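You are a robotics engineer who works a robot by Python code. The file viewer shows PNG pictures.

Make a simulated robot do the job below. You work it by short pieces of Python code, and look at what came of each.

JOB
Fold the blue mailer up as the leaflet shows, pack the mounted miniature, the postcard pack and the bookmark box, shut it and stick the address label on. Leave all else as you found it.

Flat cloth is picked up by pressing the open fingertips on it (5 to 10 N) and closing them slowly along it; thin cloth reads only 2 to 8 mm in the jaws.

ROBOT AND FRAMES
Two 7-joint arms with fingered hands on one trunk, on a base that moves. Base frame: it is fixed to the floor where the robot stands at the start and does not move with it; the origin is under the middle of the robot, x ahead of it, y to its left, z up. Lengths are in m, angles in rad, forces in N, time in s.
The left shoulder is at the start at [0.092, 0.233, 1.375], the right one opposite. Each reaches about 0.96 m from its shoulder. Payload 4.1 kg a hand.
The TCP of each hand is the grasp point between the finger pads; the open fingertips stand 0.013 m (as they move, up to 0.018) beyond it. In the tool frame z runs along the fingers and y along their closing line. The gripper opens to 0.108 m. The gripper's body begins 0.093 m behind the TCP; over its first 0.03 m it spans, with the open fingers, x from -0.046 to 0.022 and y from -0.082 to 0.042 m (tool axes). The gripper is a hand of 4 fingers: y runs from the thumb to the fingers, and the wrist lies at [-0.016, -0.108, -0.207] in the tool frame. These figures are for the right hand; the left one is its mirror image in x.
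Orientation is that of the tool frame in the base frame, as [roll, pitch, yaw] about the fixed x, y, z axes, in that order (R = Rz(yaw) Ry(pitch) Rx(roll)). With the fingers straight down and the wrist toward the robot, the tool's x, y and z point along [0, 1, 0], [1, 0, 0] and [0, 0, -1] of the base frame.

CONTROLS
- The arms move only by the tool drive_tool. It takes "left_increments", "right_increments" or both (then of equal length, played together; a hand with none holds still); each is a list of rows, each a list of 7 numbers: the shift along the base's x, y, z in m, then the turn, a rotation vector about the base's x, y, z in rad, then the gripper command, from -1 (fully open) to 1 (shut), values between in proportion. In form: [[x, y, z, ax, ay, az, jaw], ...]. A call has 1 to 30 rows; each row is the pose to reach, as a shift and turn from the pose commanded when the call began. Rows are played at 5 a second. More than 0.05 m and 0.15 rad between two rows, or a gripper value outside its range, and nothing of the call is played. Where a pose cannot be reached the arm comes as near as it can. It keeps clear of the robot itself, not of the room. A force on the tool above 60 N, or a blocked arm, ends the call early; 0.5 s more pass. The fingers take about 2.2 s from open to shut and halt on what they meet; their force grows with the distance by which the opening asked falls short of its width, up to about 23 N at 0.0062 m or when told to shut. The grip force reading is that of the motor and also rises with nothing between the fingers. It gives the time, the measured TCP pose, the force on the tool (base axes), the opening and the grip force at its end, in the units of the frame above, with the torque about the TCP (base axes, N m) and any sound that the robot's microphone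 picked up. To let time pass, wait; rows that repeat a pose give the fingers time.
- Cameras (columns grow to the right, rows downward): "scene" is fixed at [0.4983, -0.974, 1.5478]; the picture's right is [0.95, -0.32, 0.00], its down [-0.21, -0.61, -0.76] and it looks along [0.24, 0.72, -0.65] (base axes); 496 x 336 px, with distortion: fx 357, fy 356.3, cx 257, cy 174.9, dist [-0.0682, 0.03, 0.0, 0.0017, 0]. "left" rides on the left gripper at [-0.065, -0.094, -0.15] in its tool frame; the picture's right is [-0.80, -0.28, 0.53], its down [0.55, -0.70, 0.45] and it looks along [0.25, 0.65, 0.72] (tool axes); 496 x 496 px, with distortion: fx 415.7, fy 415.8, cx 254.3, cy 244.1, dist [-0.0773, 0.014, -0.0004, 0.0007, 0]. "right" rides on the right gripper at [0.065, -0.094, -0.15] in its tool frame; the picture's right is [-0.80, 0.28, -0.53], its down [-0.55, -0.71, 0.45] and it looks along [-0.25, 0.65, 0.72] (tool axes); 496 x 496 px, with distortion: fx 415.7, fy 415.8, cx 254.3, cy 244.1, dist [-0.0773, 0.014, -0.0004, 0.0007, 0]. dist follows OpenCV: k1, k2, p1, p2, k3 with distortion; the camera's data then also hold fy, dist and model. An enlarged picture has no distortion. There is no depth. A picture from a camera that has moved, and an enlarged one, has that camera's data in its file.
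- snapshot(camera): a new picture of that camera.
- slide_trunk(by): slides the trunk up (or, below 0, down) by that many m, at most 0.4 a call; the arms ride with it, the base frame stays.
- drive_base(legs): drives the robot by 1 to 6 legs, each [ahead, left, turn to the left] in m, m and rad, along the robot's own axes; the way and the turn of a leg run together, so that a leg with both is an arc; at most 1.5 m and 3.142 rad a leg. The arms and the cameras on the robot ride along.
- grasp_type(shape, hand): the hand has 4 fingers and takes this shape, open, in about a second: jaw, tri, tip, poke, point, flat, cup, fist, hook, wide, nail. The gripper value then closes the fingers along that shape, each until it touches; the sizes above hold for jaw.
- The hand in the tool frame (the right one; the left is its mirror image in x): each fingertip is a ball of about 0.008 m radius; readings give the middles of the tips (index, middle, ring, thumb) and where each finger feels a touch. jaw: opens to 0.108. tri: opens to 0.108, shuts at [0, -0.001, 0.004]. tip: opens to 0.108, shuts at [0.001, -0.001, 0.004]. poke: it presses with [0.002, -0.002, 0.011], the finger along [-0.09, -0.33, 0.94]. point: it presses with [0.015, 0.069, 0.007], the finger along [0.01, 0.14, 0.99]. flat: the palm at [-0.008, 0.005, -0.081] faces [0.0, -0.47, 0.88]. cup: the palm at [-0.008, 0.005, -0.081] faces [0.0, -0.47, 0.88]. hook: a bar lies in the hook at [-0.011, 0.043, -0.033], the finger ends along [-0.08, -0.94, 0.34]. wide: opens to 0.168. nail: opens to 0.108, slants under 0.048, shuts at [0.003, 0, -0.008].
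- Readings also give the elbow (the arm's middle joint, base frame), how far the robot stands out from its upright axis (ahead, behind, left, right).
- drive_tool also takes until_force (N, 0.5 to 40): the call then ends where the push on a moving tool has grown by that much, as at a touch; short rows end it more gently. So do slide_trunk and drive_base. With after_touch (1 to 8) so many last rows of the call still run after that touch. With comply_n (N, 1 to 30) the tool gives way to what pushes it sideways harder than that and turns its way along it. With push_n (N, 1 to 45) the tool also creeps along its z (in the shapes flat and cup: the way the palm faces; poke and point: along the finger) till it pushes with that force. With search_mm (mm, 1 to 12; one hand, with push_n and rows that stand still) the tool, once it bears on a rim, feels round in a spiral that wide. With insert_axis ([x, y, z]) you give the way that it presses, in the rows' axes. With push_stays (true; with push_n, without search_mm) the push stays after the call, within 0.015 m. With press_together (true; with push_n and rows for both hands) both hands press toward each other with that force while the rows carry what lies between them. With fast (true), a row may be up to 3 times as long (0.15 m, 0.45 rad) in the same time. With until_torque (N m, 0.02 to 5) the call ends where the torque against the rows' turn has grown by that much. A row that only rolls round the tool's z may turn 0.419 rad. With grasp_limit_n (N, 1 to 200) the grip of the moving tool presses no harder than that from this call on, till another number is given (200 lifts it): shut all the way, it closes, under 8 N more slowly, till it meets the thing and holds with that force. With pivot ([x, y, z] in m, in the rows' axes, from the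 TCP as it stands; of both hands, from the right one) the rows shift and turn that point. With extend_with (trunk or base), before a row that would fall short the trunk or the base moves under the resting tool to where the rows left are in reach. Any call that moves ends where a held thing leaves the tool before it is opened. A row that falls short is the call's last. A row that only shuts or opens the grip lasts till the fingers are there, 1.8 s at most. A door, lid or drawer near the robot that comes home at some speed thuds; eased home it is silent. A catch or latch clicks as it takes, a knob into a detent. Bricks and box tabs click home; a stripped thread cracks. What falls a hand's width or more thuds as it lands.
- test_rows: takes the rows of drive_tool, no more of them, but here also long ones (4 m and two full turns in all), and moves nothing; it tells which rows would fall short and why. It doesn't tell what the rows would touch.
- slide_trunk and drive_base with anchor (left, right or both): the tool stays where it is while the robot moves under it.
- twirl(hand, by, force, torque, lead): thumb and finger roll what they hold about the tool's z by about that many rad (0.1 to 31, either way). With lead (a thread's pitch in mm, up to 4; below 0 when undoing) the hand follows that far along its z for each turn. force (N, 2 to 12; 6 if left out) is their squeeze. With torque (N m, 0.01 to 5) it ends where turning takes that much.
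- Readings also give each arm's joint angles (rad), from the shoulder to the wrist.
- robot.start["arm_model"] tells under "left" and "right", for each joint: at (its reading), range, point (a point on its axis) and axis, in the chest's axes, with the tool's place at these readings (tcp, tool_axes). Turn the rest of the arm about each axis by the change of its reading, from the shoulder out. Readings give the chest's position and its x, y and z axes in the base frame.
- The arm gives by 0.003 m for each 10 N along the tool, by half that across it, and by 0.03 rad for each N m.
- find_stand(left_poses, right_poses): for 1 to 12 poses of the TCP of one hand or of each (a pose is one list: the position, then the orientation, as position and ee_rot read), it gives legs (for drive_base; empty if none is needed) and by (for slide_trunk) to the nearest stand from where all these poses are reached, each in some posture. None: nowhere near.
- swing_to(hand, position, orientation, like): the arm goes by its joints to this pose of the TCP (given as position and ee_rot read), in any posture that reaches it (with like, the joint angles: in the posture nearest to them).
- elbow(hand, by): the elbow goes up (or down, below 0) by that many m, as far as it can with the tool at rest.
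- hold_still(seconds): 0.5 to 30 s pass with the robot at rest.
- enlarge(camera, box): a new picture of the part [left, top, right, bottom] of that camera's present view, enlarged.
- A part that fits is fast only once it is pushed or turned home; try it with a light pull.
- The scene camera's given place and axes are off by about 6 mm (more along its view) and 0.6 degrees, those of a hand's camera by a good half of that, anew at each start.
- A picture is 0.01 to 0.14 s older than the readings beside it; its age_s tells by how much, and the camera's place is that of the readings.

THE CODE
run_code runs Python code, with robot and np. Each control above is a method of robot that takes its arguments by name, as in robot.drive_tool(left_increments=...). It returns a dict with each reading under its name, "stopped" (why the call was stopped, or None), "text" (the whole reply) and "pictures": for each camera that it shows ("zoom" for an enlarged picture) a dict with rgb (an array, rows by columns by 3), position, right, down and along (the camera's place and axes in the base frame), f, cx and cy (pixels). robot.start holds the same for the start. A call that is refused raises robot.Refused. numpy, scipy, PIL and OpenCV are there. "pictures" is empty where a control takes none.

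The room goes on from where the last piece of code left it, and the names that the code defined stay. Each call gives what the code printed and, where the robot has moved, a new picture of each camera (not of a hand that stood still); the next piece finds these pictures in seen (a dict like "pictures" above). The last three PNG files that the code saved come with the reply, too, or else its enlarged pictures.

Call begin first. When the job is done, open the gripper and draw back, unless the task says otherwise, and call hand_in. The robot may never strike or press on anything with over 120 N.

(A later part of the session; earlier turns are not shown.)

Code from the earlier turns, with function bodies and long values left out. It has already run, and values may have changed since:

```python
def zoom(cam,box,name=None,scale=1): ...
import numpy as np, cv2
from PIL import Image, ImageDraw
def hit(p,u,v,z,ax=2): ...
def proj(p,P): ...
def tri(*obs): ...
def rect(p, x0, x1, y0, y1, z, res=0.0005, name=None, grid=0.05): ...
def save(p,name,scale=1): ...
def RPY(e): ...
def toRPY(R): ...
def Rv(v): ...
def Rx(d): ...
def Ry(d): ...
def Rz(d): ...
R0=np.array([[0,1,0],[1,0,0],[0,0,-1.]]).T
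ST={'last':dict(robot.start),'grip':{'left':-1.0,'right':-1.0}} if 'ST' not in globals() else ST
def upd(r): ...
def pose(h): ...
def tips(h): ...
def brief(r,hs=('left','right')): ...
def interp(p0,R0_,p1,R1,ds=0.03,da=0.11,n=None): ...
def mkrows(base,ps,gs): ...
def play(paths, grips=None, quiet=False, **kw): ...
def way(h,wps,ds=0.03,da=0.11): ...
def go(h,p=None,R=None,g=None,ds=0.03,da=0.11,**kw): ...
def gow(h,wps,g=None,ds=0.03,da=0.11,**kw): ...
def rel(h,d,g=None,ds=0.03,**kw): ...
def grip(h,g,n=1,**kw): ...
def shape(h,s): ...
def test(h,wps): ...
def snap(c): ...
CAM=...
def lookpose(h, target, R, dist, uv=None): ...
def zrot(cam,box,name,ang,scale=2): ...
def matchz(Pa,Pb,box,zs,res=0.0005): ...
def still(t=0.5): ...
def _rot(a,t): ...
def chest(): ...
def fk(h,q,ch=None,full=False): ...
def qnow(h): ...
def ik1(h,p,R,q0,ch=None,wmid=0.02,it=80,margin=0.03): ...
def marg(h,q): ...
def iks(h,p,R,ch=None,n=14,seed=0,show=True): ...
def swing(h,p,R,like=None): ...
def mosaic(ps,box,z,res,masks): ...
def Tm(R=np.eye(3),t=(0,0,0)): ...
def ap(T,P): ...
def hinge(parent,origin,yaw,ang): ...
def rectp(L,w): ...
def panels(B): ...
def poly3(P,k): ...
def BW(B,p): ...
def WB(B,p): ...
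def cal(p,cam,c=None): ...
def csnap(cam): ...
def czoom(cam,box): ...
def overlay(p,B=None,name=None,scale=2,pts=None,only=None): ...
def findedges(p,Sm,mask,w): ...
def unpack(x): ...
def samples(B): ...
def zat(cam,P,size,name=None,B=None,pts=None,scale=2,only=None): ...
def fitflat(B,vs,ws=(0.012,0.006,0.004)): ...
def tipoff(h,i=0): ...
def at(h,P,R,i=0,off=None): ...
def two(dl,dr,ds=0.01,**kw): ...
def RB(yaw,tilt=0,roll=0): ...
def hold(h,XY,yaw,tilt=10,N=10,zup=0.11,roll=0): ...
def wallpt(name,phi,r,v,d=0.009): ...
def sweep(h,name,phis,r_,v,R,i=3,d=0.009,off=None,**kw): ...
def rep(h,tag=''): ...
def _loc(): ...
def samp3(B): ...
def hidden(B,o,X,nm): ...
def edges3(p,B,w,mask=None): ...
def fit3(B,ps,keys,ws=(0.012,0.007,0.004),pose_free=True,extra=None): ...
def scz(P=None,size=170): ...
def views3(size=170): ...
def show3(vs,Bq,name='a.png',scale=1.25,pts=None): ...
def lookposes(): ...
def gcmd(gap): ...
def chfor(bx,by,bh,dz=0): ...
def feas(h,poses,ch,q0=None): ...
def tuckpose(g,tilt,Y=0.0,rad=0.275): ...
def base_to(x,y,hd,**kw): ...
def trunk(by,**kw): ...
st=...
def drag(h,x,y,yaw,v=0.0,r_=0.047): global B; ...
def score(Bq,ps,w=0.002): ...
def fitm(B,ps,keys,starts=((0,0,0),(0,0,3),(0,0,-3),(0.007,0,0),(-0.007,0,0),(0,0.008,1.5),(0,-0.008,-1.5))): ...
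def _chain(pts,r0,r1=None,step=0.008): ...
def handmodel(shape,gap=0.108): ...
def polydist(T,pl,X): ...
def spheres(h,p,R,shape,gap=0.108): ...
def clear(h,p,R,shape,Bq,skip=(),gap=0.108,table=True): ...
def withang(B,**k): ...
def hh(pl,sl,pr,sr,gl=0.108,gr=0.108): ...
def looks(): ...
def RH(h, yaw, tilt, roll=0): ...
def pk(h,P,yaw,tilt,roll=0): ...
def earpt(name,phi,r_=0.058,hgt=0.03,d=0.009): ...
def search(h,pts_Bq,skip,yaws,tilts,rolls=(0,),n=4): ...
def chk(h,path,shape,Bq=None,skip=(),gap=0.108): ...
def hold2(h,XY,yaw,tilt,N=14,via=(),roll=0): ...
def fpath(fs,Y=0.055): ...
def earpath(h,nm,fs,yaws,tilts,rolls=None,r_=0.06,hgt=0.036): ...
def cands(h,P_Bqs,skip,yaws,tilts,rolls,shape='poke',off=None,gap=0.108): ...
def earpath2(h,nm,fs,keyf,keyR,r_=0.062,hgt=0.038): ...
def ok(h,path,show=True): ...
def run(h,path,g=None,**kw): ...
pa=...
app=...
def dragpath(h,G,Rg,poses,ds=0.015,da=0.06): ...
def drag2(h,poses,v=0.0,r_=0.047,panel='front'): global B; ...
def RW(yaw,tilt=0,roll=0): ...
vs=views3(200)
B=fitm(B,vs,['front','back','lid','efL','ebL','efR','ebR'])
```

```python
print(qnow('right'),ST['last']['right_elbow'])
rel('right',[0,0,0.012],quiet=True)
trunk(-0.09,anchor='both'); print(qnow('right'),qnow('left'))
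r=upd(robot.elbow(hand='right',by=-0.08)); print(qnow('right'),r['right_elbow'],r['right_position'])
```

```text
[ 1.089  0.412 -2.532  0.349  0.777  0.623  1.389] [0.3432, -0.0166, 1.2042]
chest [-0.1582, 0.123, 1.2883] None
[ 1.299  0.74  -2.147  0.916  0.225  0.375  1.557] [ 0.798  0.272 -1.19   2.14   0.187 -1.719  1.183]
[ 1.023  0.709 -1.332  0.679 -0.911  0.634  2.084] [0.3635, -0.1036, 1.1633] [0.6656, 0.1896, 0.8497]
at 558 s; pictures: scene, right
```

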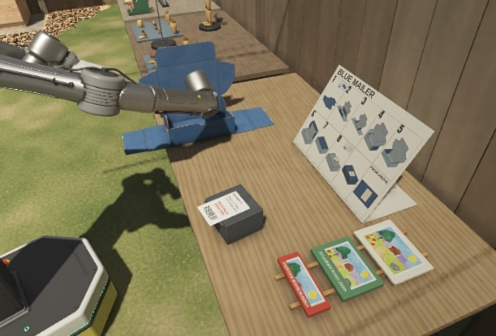

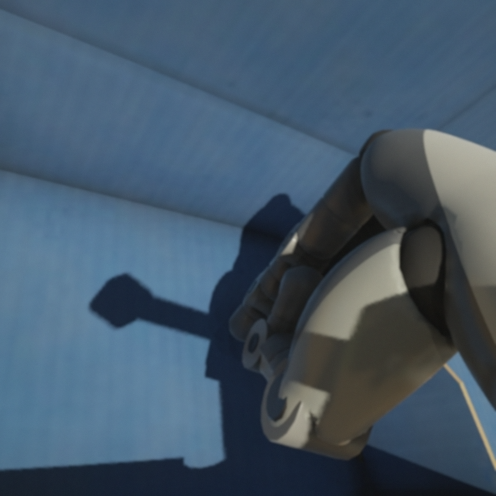

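```python
hold2('right',(0.006,-0.035),-26,3,14)
def flappt(S,sig,rho,u,X=0.0,d=0.009):
    Bq=withang(B,**{'side'+S:sig,'roll'+S:rho}); T=panels(Bq)['roll'+S][0]; v=X*np.sign(WB(B,ap(T,[0,1,0]))[0])
    return ap(T,[u,v,-d-0.001]),Bq
TO=tipoff('left',3)
st=[(s,min(26,s*0.87)) for s in np.r_[np.arange(-4,86,4.),88]]
pa=[];cs=[]
for s,ro in st:
    P,Bq=flappt('L',s,max(ro,0),0.060,-0.012); pr_=at('left',P,RH('left',90,35),off=TO); pa.append(pr_)
    cs.append(clear('left',*pr_,'nail',Bq,skip=[('ttip','rollL')],gap=0.046))
print(min(cs),min(hh(p,'nail',pose('right'),'poke',gl=0.046) for p in pa))
app=way('left',[at('left',BW(B,[-0.012,0.345,0.08]),RH('left',90,35),off=TO),at('left',BW(B,[-0.012,0.345,-0.02]),RH('left',90,35),off=TO),pa[0]],ds=0.02)
print(chk('left',app,'nail',gap=0.046),ok('left',app+pa))
```

```text
approach clearance (0.0119, 'itip', 'table')
hold right [ 0.0058 -0.0342  0.0097] [0.09, -1.11, 12.95]
(0.0038, 'th', 'rollL') 0.0155
(0.004, 'itip', 'rollL') True
at 565 s; pictures: scene, right
```

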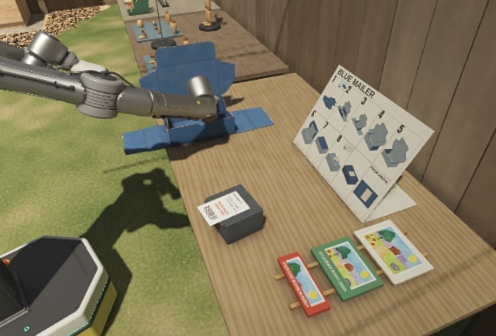

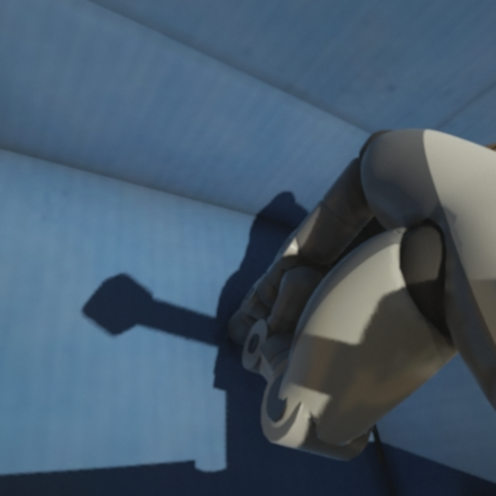

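```python
run('left',app+pa[1:19]); r=rep('left',st[18]); print(r['right_mean force'])
B['ang'].update(sideL=st[18][0],rollL=26)
vs=views3(200); B=fit3(B,vs,['sideL','rollL'],pose_free=False); show3(vs,B)
```

```text
(np.float64(68.0), 26) left F [-0.0363  1.0011  0.06  ] touch [None, None, None, [0.0072, -0.0274, 0.0011]]
[-2.88, -3.46, 14.29]
fit sideL=66.4(8.3) rollL=25.5(23.6) n [30, 0, 19] med 0.9mm
at 574 s; pictures: scene, left, a.png
```

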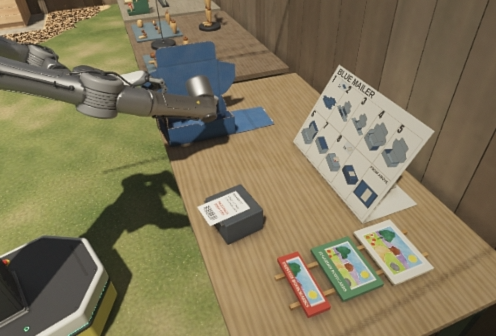

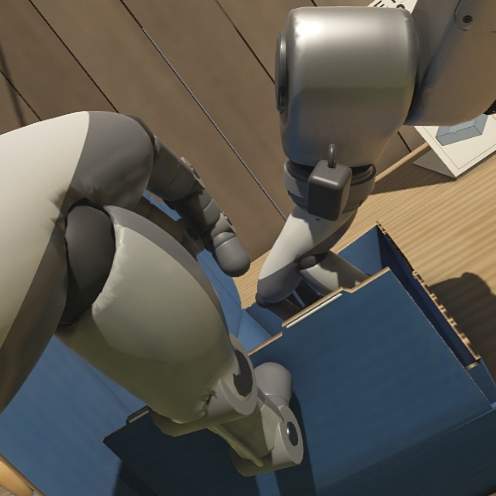

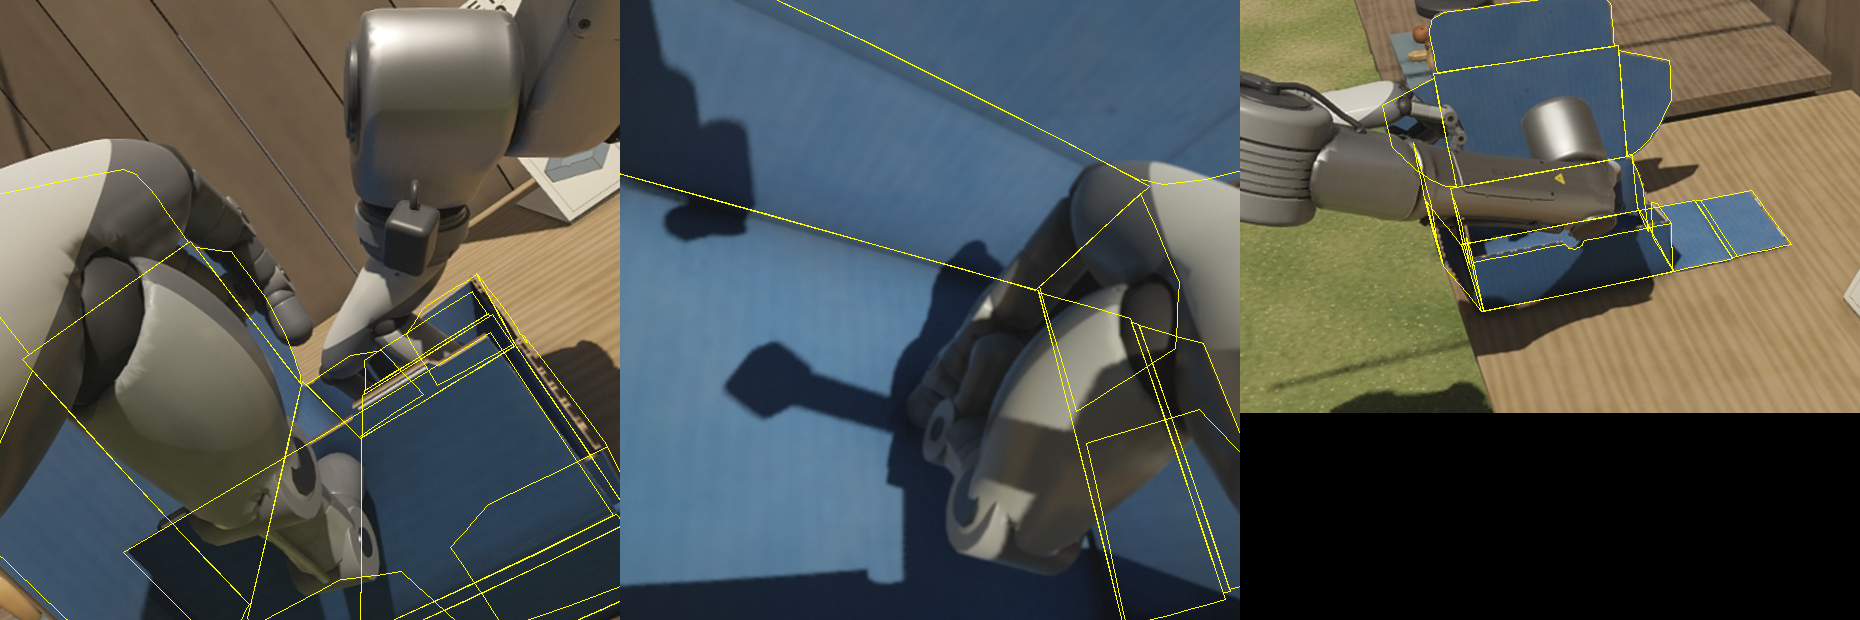

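```python
ex=[at('left',flappt('L',90,ro,0.060,-0.012)[0],RH('left',90,35),off=TO) for ro in (28,34)]
run('left',pa[19:]+ex); r=still(2.0); print(r['left_mean force'],r['right_mean force'],r.get('left_touch'))
vs=views3(200); show3(vs,withang(B,sideL=90,rollL=34),'b.png')
back=[at('left',flappt('L',s,ro,0.060,-0.012)[0],RH('left',90,35),off=TO) for s,ro in ((88,26),(80,20),(72,15),(64,10),(56,5),(48,0),(42,0))]
run('left',back); rel('left',[-0.04,0,0.03],quiet=True); shape('left','jaw'); still()
B['ang'].update(sideL=58,rollL=3)
vs=views3(200); B=fit3(B,vs,['sideL','rollL']); show3(vs,B)
```

```text
[-1.44, -0.44, 0.63] [-1.71, -2.85, 14.64] [None, None, None, [-0.0034, -0.0283, 0.0005]]
left jaw [[-0.0073, 0.0595, 0.0048], [0.0099, 0.0536, 0.0051], [0.0298, 0.053, 0.0023], [0.0071, -0.0597, 0.0023]] None
fit x=0.6246(0.0022) y=0.1844(0.0004) yaw=92.0(0.1) sideL=59.6(1.6) rollL=1.8(2.2) n [8, 0, 27] med 0.3mm
at 583 s; pictures: scene, left, b.png, a.png
```

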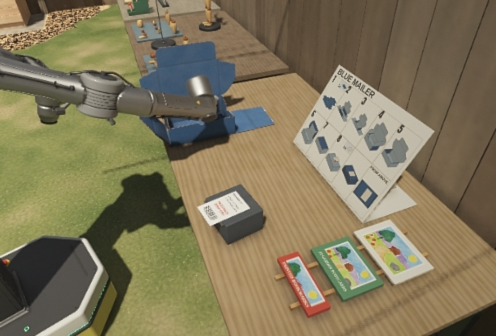

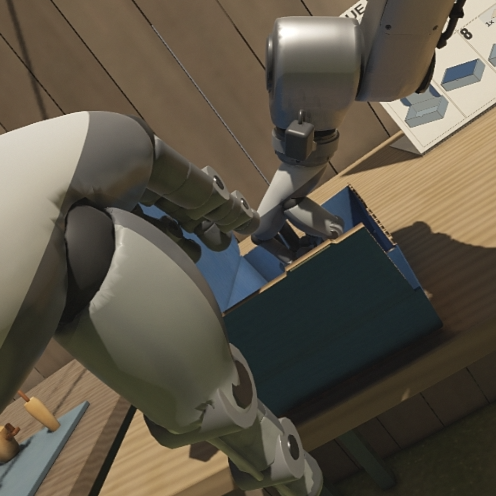

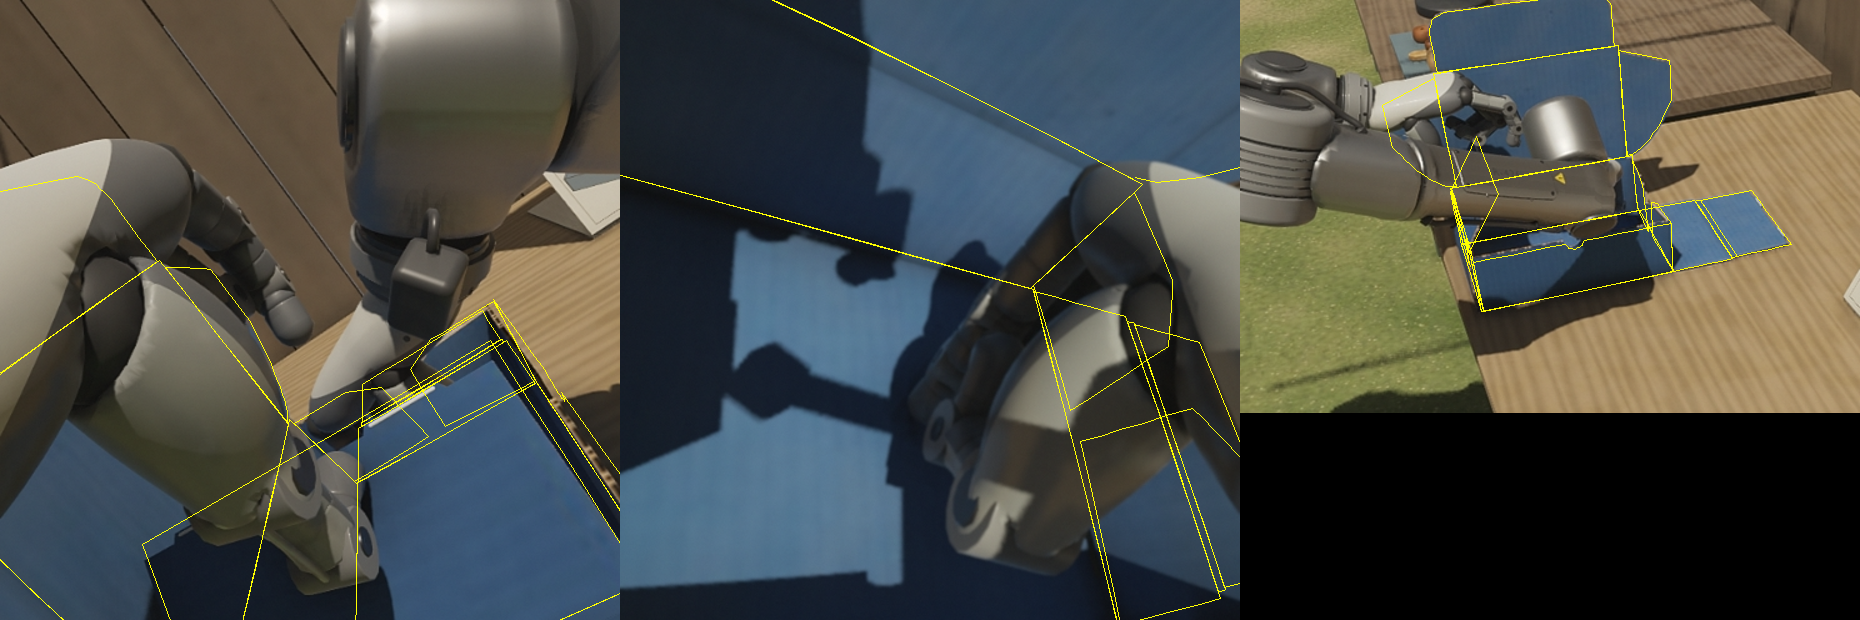

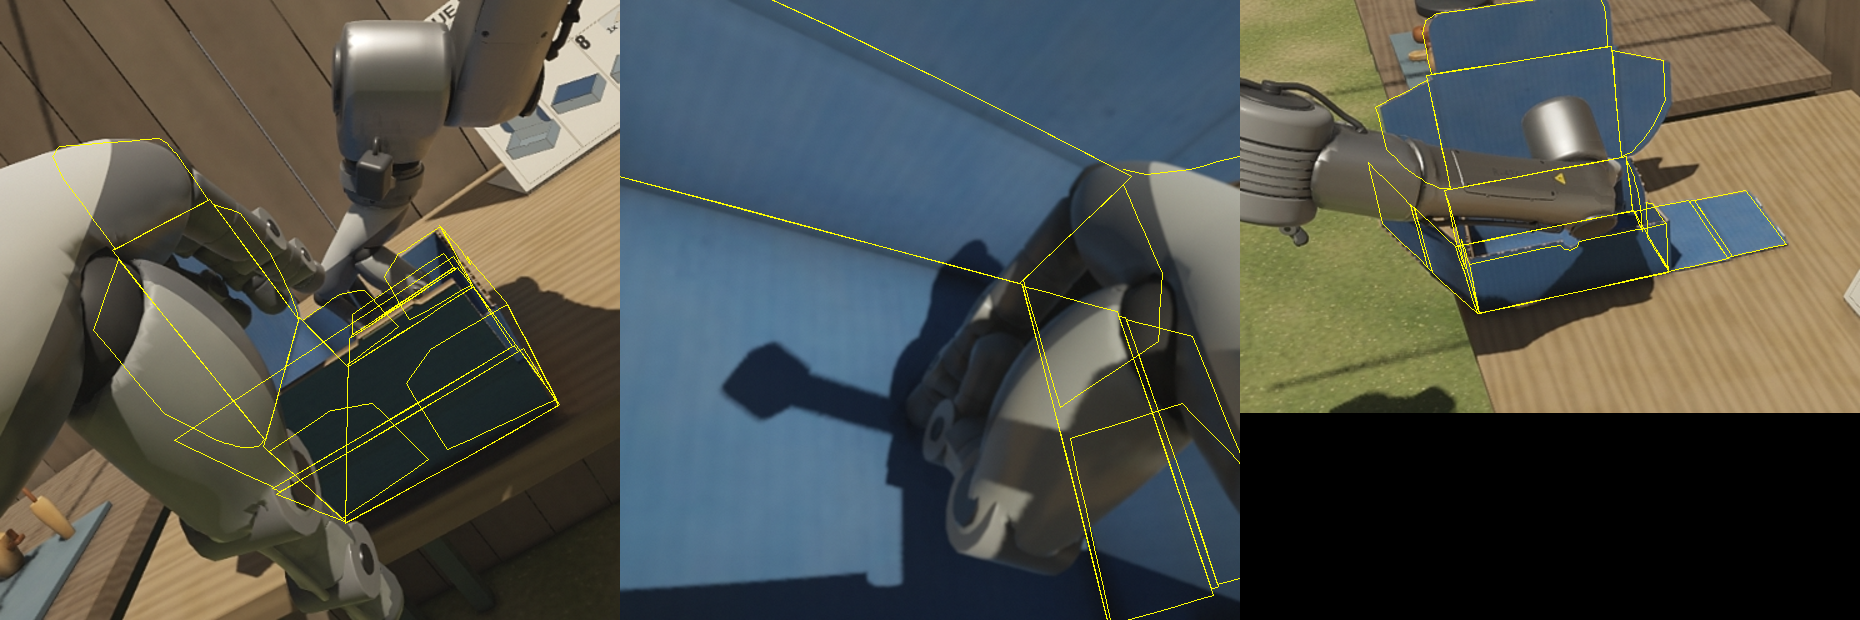

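```python
B.update(x=0.6305,y=0.1847,yaw=91.4); B['ang'].update(sideL=53,rollL=3)
def rollpose(h,S,sig,rho,u=0.052,X=-0.008,Zt=0.032,Yt=0.1305,tilt0=50):
    s=1 if S=='L' else -1
    def two_(sig,rho):
        F,Bq=flappt(S,sig,rho,u,X,d=0.008); Fb=WB(B,F); dy=Yt-s*Fb[1]; dz=Fb[2]-Zt
        return F,Bq,np.degrees(np.arctan2(dz,dy)),np.hypot(dy,dz)
    F,Bq,th,D=two_(sig,rho)
    if rho<90 or sig<90:
        _,_,th9,D=two_(90,90); th=np.interp(rho,[25,90],[tilt0,th9])
    R=RH(h,90,th); gap=D-0.015
    p=F-R@np.array([0,D/2,0.004])
    return (p,R),gap,Bq,th
stB=[(s,(s-50)*0.6) for s in np.arange(44,90,5.)]+[(90,ro) for ro in np.r_[np.arange(26,180,6.),180]]
PB=[rollpose('left','L',s,max(ro,0)) for s,ro in stB]
for (s,ro),(pr_,gap,Bq,th) in list(zip(stB,PB))[::3]:
    print(s,round(ro),'tilt %.0f gap %.3f'%(th,gap),clear('left',*pr_,'jaw',Bq,skip=[('itip','rollL'),('oth','rollL'),('ttip','sideL')],gap=gap),hh(pr_,'jaw',pose('right'),'poke',gl=gap))
app=way('left',[(PB[0][0][0]+[-0.02,0,0],PB[0][0][1]),PB[0][0]],ds=0.02)
print(chk('left',app,'jaw'),ok('left',app+[p[0] for p in PB]))
```

```text
44.0 -4 tilt 50 gap 0.077 (-0.0019, 'idx', 'rollL') 0.1477
59.0 5 tilt 50 gap 0.077 (0.0064, 'idx', 'rollL') 0.1103
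74.0 14 tilt 50 gap 0.077 (0.015, 'idx', 'rollL') 0.0685
89.0 23 tilt 50 gap 0.077 (0.021, 'idx', 'rollL') 0.0324
90 38 tilt 49 gap 0.077 (0.0228, 'idx', 'rollL') 0.0255
90 56 tilt 46 gap 0.077 (0.0186, 'ttip', 'efL') 0.0222
90 74 tilt 44 gap 0.077 (0.0105, 'ttip', 'efL') 0.0238
90 92 tilt 42 gap 0.076 (0.0071, 'ttip', 'efL') 0.0284
90 110 tilt 32 gap 0.065 (0.0069, 'ttip', 'efL') 0.0298
90 128 tilt 22 gap 0.053 (0.0067, 'ttip', 'efL') 0.0283
90 146 tilt 13 gap 0.040 (0.0064, 'ttip', 'efL') 0.0224
90 164 tilt 2 gap 0.025 (0.006, 'ttip', 'efL') 0.0191
90 180 tilt -9 gap 0.012 (0.0044, 'itip', 'efL') 0.0182
(-0.0048, 'oth', 'rollL') True
at 583 s; pictures: scene
```

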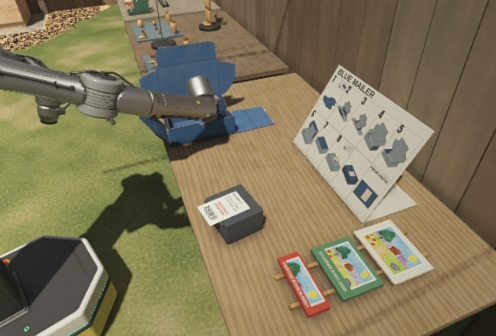

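```python
PB=[rollpose('left','L',s,max(ro,0),Zt=0.029) for s,ro in stB]
play({'left':app},{'left':gcmd(PB[0][1])},quiet=True)
k1=[i for i,(s,ro) in enumerate(stB) if s==90 and ro>=110][0]+1
def runB(h,a,b,PB_):
    return play({h:[p[0] for p in PB_[a:b]]},{h:[gcmd(p[1]) for p in PB_[a:b]]},quiet=True)
runB('left',0,k1,PB); r=rep('left',stB[k1-1]); print(r['right_mean force'],r['left_finger_gap'],WB(B,tips('left')))
vs=views3(200); show3(vs,PB[k1-1][2])
```

```text
(90, np.float64(110.0)) left F [0.9102 0.4079 2.1   ] touch [[-0.0092, 0.0356, 0.0091], [0.0101, 0.0359, 0.009], [0.0269, 0.0323, 0.0054], [0.0045, -0.0326, 0.0074]]
[0.08, -0.18, 13.36] 0.064 [[-0.0185  0.064   0.0743]
 [ 0.0005  0.0628  0.0749]
 [ 0.0181  0.0676  0.0759]
 [-0.0056  0.1289  0.0311]]
at 591 s; pictures: scene, left, a.png
```

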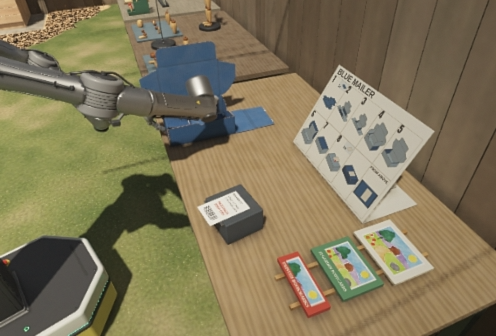

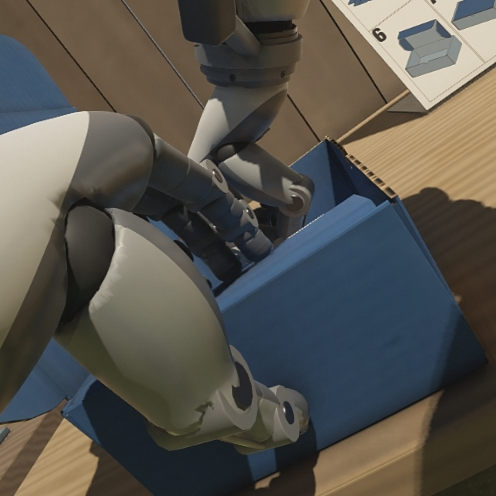

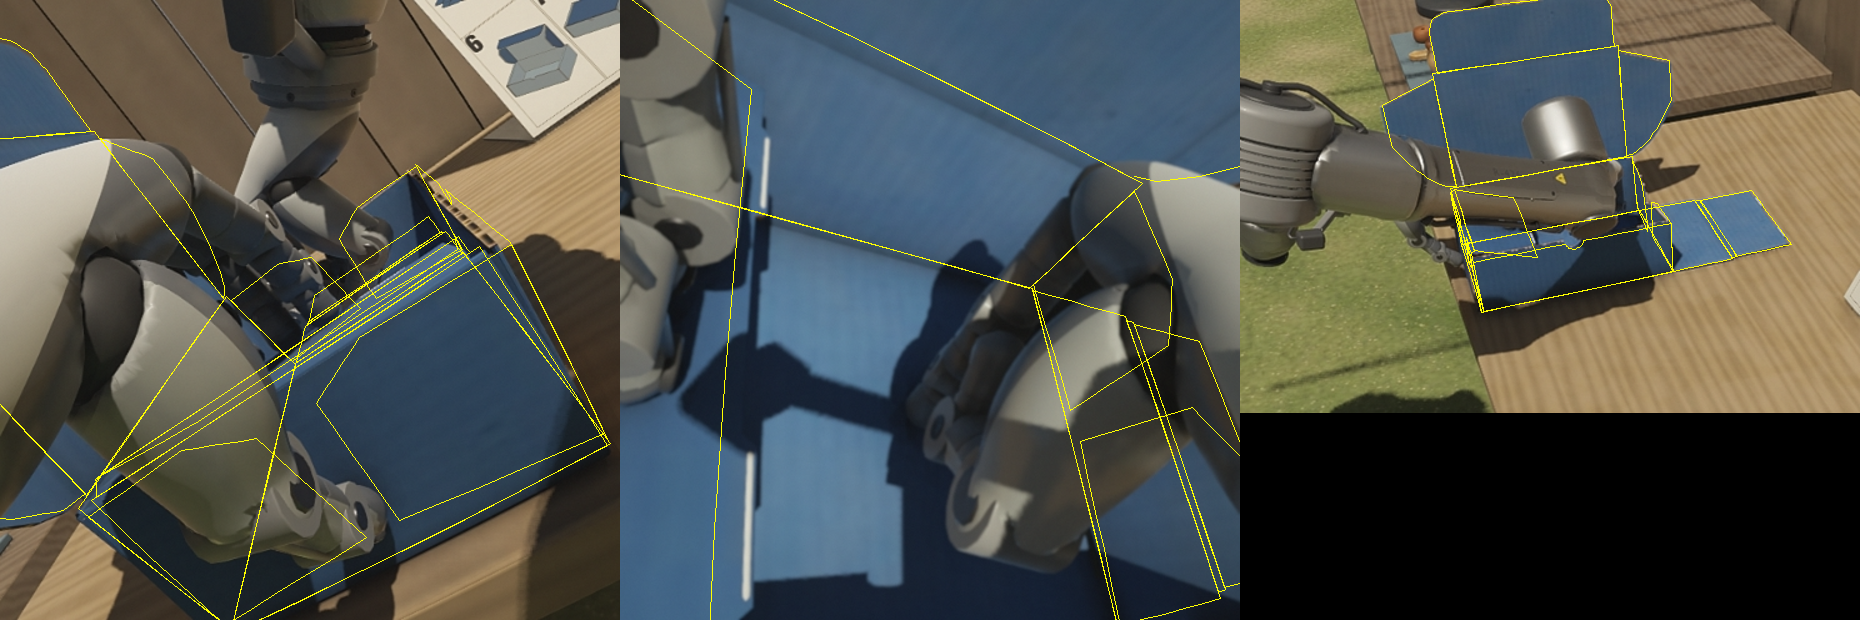

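```python
k2=[i for i,(s,ro) in enumerate(stB) if s==90 and ro>=164][0]+1
r=play({'left':[p[0] for p in PB[k1:k2]]},{'left':[gcmd(p[1]) for p in PB[k1:k2]]},grasp_limit_n=200)
r=rep('left',stB[k2-1]); print(r['right_mean force'],r['left_finger_gap'],r['left_finger_force'],WB(B,tips('left')))
vs=views3(200); show3(vs,PB[k2-1][2])
```

```text
t=593.2 stop=stopped in row 9 (left hand): the held thing left the tool; the commanded pose is now the measured one
  l p=[0.5233 0.1763 0.8581] e=[170.5   0.4  91.5] F=[1.4 0.1 0.9] gap=0.0362 gf=7.4
  | left_touch: [[-0.009, 0.0212, 0.0054], [0.0097, 0.0205, 0.0067], -, [0.0007, -0.0142, 0.0037]]
  | right_touch: [[0.0054, 0.0071, 0.0131], -, -, -]
(90, np.float64(164.0)) left F [-0.098   0.9027  0.24  ] touch [[-0.0086, 0.0155, 0.005], [0.0107, 0.0148, 0.0039], None, [0.0002, -0.008, 0.0024]]
[0.3, -0.56, 1.94] 0.0288 14.2 [[-0.0133  0.087   0.0343]
 [ 0.0051  0.0868  0.0352]
 [ 0.0221  0.0817  0.0385]
 [-0.0047  0.1227  0.0309]]
at 594 s; pictures: scene, left, a.png
```

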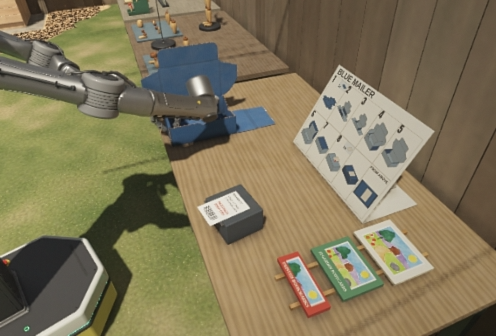

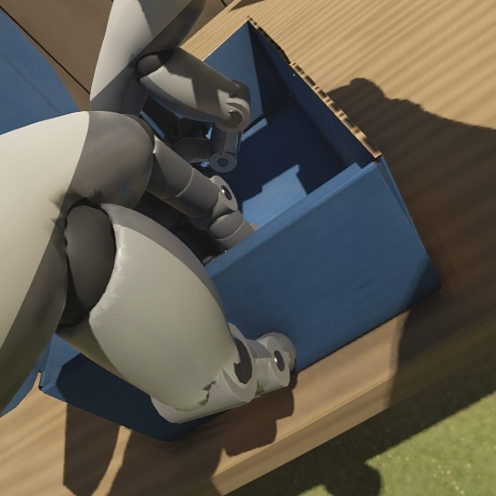

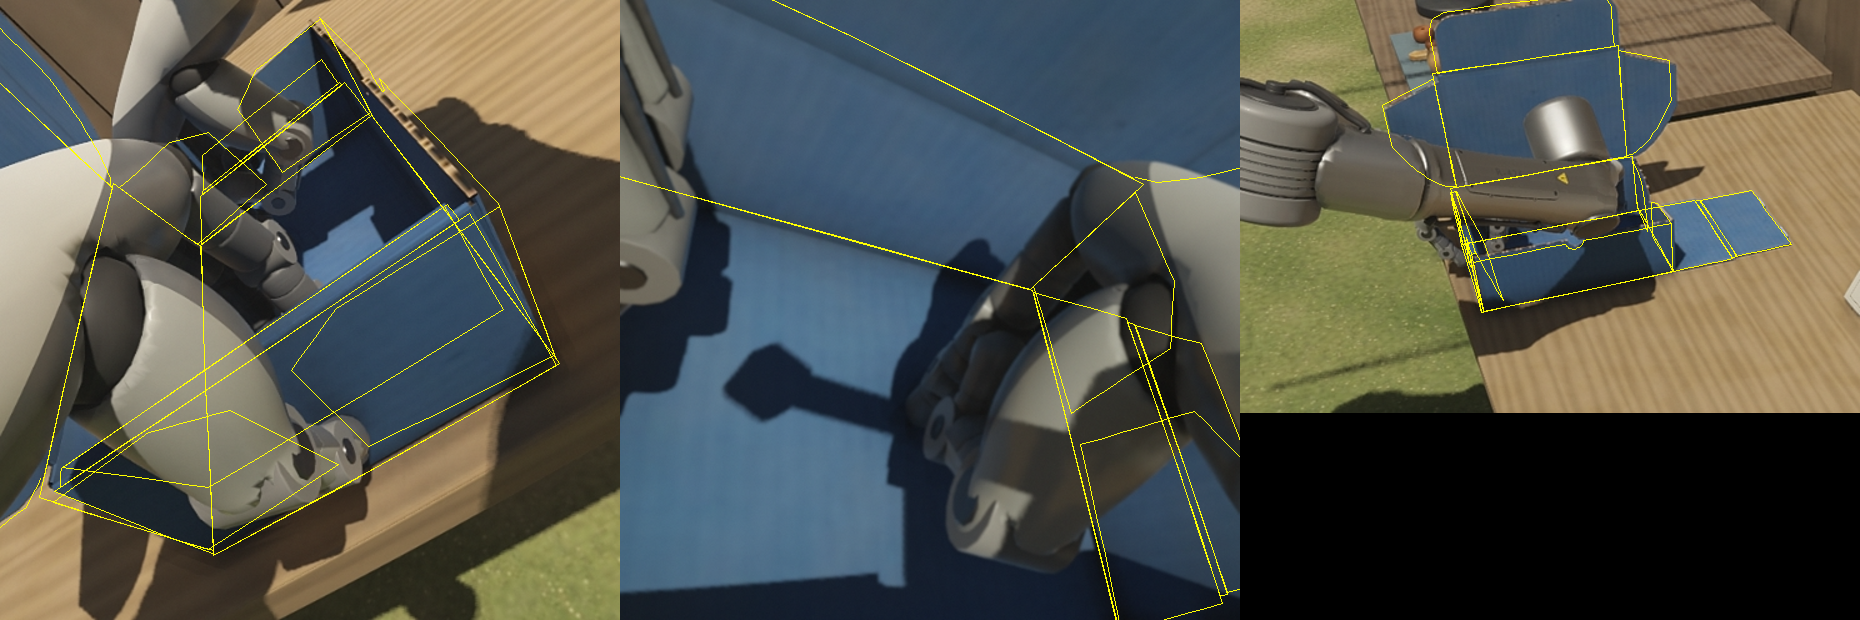

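```python
r=still(0.6); brief(r); print(WB(B,tips('left')),np.array(r['left_fingertips']),gcmd(PB[k2-1][1]),PB[k2-1][1])
z=zoom('left',[220,100,470,350],'a.png',1.6)
```

```text
t=594.7 stop=None
  l p=[0.5227 0.1766 0.8558] e=[170.5   0.4  91.5] F=[-0.2 -0.4 -0.4] gap=0.0241 gf=4.7
  r p=[0.6706 0.1924 0.8345] e=[176.6  -0.2 155.5] F=[-0.9  0.   1.9] gap=0.0000 gf=0.0
  | left_mean force: [-0.7, -0.21, 0.27]
  | left_touch: [[-0.0094, 0.0145, 0.0049], [0.0102, 0.0148, 0.0047], -, [0.0, -0.0096, 0.0028]]
  | right_mean force: [0.23, 0.02, 2.11]
  | right_touch: [[0.0049, 0.0046, 0.0124], -, -, -]
[[-0.0148  0.0873  0.0341]
 [ 0.0048  0.0868  0.0347]
 [ 0.0221  0.0824  0.0393]
 [-0.0056  0.1232  0.0301]] [[-0.0094  0.0202  0.0042]
 [ 0.0102  0.0209  0.0035]
 [ 0.0275  0.026  -0.0004]
 [-0.0001 -0.0158  0.0021]] 0.5247641012827741 0.0256627385307302
at 595 s; pictures: scene, left, a.png
```

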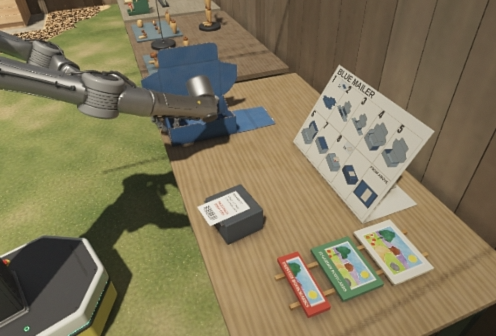

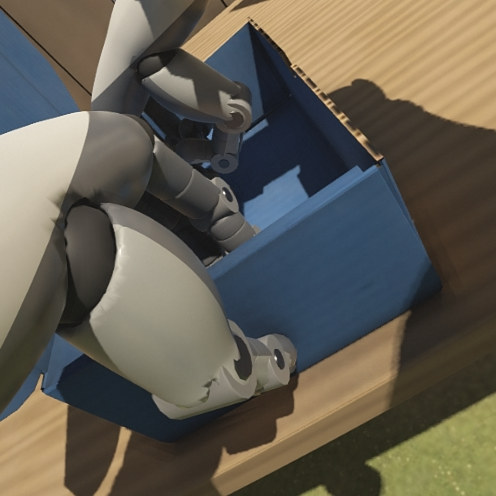

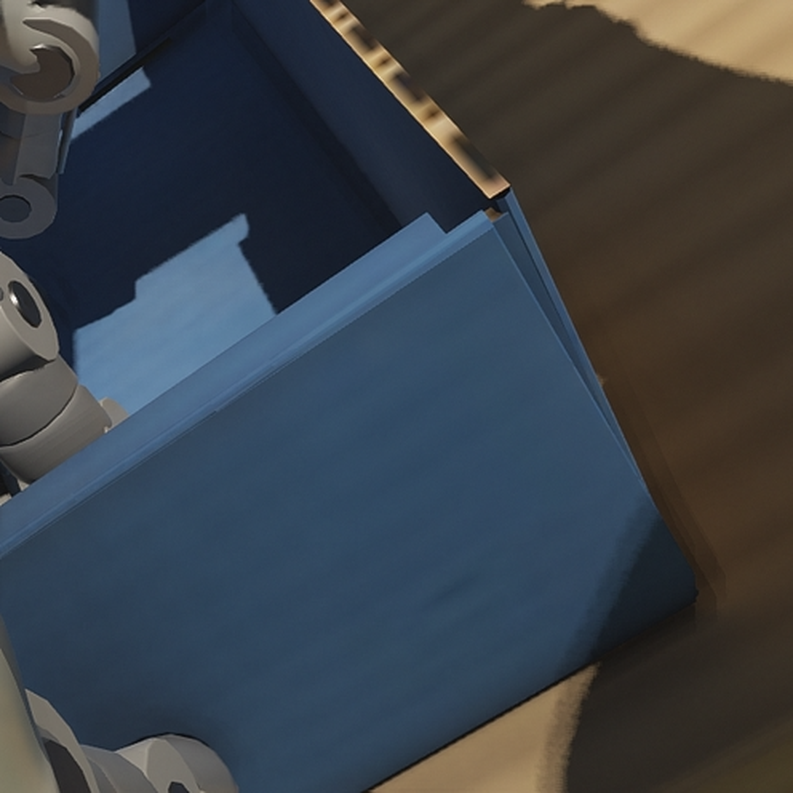

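```python
th=tips('left')[3].copy(); path=[];gs_=[]
for k in range(1,7):
    gap=0.024-(0.024-0.007)*k/6; tl=9.5*(1-k/6); R=RH('left',90,tl)
    path.append((th+Rz(B['yaw'])@np.array([0,0.002,-0.002])*k/6-R@np.array([0,-(gap/2+0.005),0.002]),R)); gs_.append(gcmd(gap))
r=play({'left':path},{'left':gs_})
r=still(0.8); brief(r,('left',)); print(WB(B,tips('left')))
```

```text
t=596.4 stop=None
  l p=[0.5167 0.1748 0.856 ] e=[179.1   0.1  91.1] F=[5.4 0.5 8.9] gap=0.0224 gf=23.5
  | left_touch: [[-0.0084, 0.0151, 0.0051], [0.0094, 0.0146, 0.0046], [0.0269, 0.0128, 0.0012], [0.0001, -0.0087, 0.0017]]
  | right_touch: [[0.0048, 0.0041, 0.0115], -, -, -]
t=597.2 stop=None
  l p=[0.5166 0.1748 0.8559] e=[179.2   0.1  91. ] F=[ 3.9 -0.8  9. ] gap=0.0223 gf=23.1
  | left_mean force: [4.65, 0.51, 8.79]
  | left_touch: [[-0.0089, 0.0144, 0.0052], [0.0102, 0.0152, 0.0059], [0.0278, 0.0124, 0.002], [-0.0005, -0.0086, 0.0021]]
  | right_mean force: [-0.53, 0.59, 2.27]
  | right_touch: [[0.0045, 0.0039, 0.0114], -, -, -]
[[-0.0146  0.0954  0.0319]
 [ 0.0027  0.0953  0.0333]
 [ 0.0202  0.0953  0.0359]
 [-0.0072  0.1283  0.0332]]
at 597 s; pictures: scene, left
```

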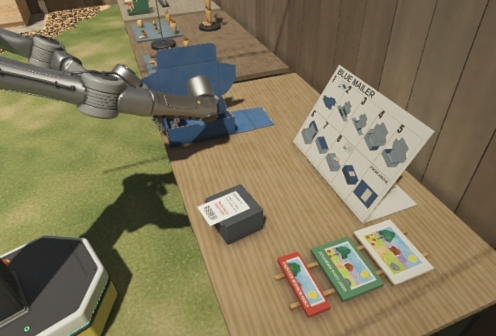

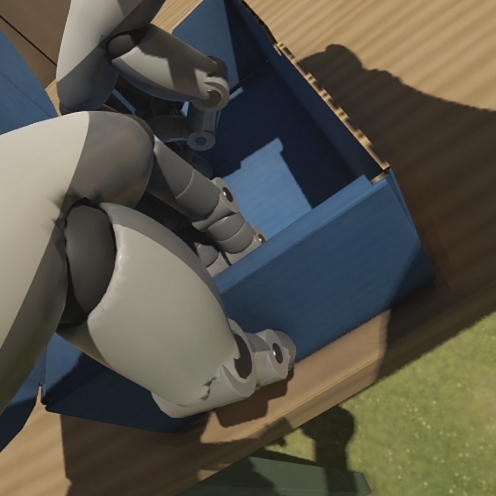

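```python
rel('left',[0.002,0,0.002],quiet=True); r=still(0.6); brief(r,('left',))
run('right',way('right',[pk('right',BW(B,[0.0,-0.04,0.06]),-26,3),pk('right',BW(B,[-0.02,-0.04,0.14]),-26,3)]))
# look from the far side of the box back toward the left wall
for yw,tl in ((100,-20),(110,-25),(120,-20),(90,-30)):
    R=RW(yw,tl); p=lookpose('right',BW(B,[0,0.10,0.01]),R,0.30,(110,230)); print(yw,tl,p,WB(B,p+R@CAM['right'][0]),clear('right',p,R,'poke',withang(B,sideL=90,rollL=165)),hh(pose('left'),'jaw',(p,R),'poke',gl=0.02),ok('right',way('right',[(p,R)]),False))
```

```text
t=598.5 stop=None
  l p=[0.517  0.1747 0.8559] e=[179.5   0.2  91. ] F=[0.6 0.5 5.4] gap=0.0215 gf=22.7
  | left_mean force: [0.45, -0.01, 4.91]
  | left_touch: [[-0.0087, 0.0134, 0.0052], [0.0093, 0.0139, 0.0049], [0.0276, 0.0122, 0.0016], [0.0002, -0.0096, 0.0016]]
  | right_mean force: [-0.27, -0.66, 1.46]
  | right_touch: [[0.0051, 0.0069, 0.0132], -, -, -]
100 -20 [0.6128 0.1659 0.9503] [-0.0647  0.0769  0.3024] (0.0242, 'body', 'lid') 0.0425 True
110 -25 [0.6108 0.1903 0.9525] [-0.0353  0.0743  0.3072] (-0.01, 'body', 'lid') 0.0362 True
120 -20 [0.6134 0.195  0.9503] [-0.0529  0.0562  0.3024] (-0.0095, 'body', 'lid') 0.0351 True
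90 -30 [0.6087 0.173  0.9538] [-0.016   0.0873  0.3097] (0.0078, 'body', 'lid') 0.042 True
at 601 s; pictures: scene, right
```

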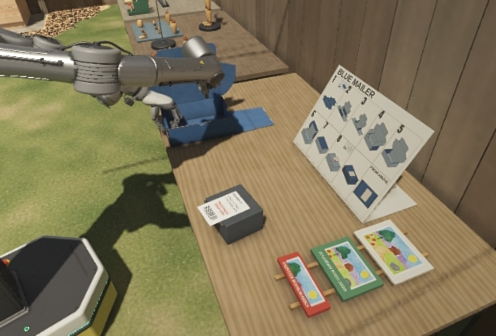

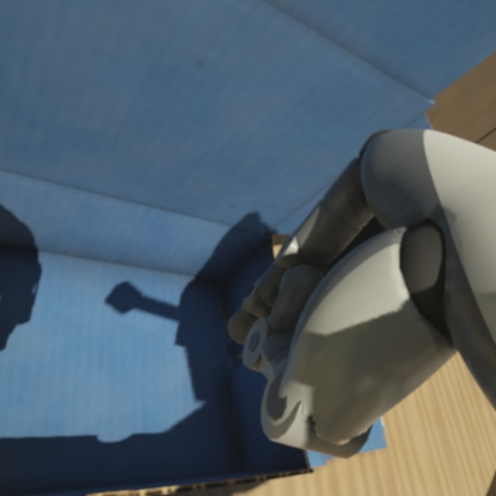

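```python
Bq=withang(B,sideL=90,rollL=165); out=[]
for yw in range(70,150,10):
    for tl in (-30,-20,-10,0):
        for ro in (-20,0,20):
            for uv in ((70,330),(110,230),(60,120)):
                R=Rz(yw)@Rx(ro)@Ry(-tl)@R0; p=lookpose('right',BW(B,[0,0.10,0.01]),R,0.33,uv); c=WB(B,p+R@CAM['right'][0])
                if c[1]>0.0 or c[0]<-0.16: continue
                cl=clear('right',p,R,'poke',Bq)
                if cl[0]>0.012: out.append((yw,tl,ro,uv,p,c,cl,R))
print(len(out))
good=[]
for o in out:
    f=feas('right',[(o[4],o[7])],chest(),qnow('right'))
    if f[0]!='--': good.append(o); print(o[:4],o[5],o[6],f)
    if len(good)>8: break
```

```text
27
(140, -10, -20, (60, 120)) [-0.1213 -0.0143  0.2954] (0.0246, 'oth', 'lid') ['0.39/j4']
at 601 s; pictures: none, as the robot has not moved
```

```python
R=RW(70,-25); p=lookpose('right',BW(B,[-0.02,0.10,0.04]),R,0.26,(100,250)); print(WB(B,p+R@CAM['right'][0]),clear('right',p,R,'poke',Bq),hh(pose('left'),'jaw',(p,R),'poke',gl=0.02))
run('right',way('right',[(pose('right')[0]+[0,-0.04,0.02],None),(p,R)])); still()
z=zat('right',BW(B,[-0.03,0.11,0.05]),200,'a.png',scale=2)
overlay(z,Bq,'b.png',1.5,only=['sideL','stripL','rollL','front','floor']);
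```

```text
[-0.0452  0.0996  0.2991] (0.0489, 'itip', 'front') 0.0409
at 603 s; pictures: scene, right, a.png, b.png
```

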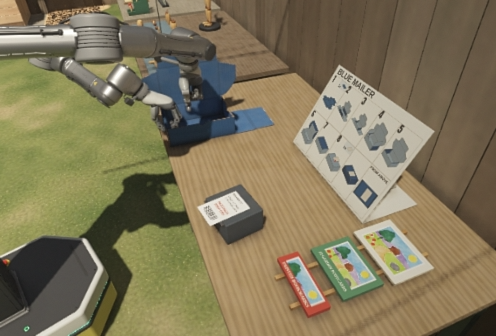

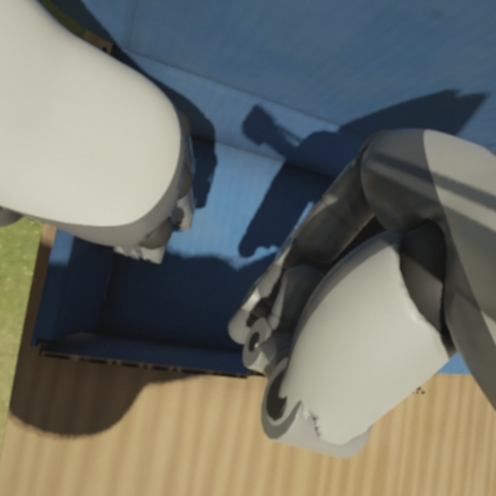

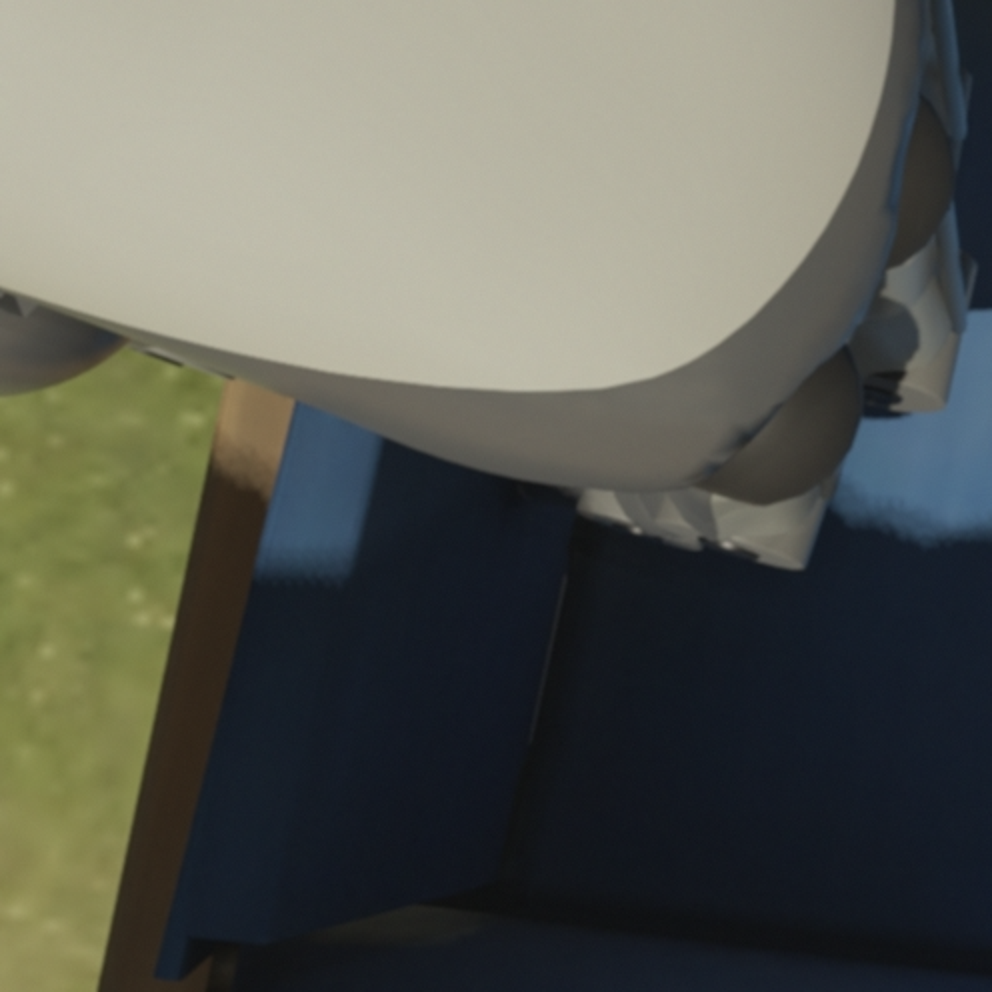

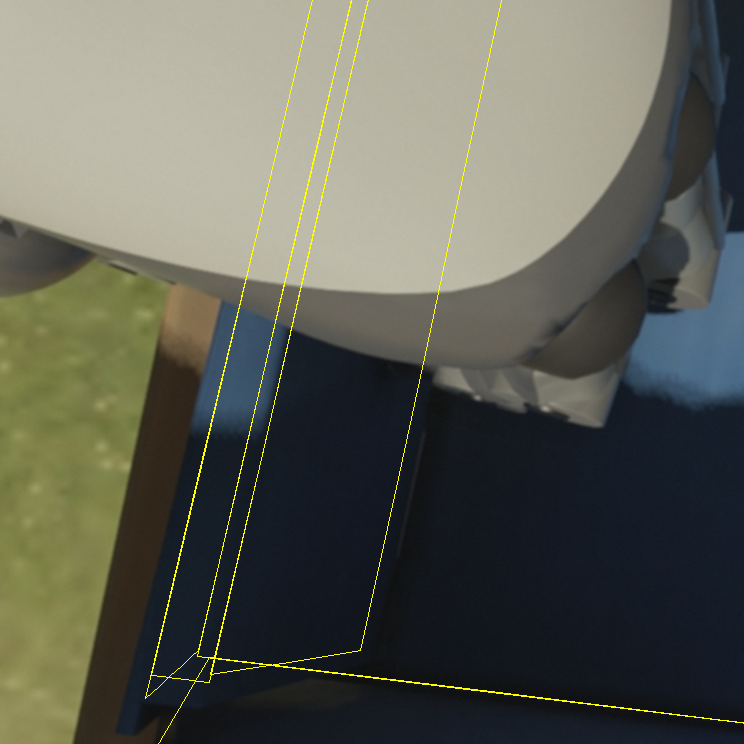

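```python
def bright(p,name,gain=3.0,scale=2):
    a=p['rgb'].astype(np.float32)/255; a=cv2.GaussianBlur(a,(0,0),0.7); a=np.clip(a*gain,0,1)**0.8
    Image.fromarray((a*255).astype(np.uint8)).resize((int(a.shape[1]*scale),int(a.shape[0]*scale)),Image.BICUBIC).save(name)
z=czoom('right',[25,230,175,380]); bright(z,'a.png',4,1.8)
z2=czoom('left',[330,130,450,300]); bright(z2,'b.png',1.6,1.8)
```

```text
at 603 s; pictures: a.png, b.png
```

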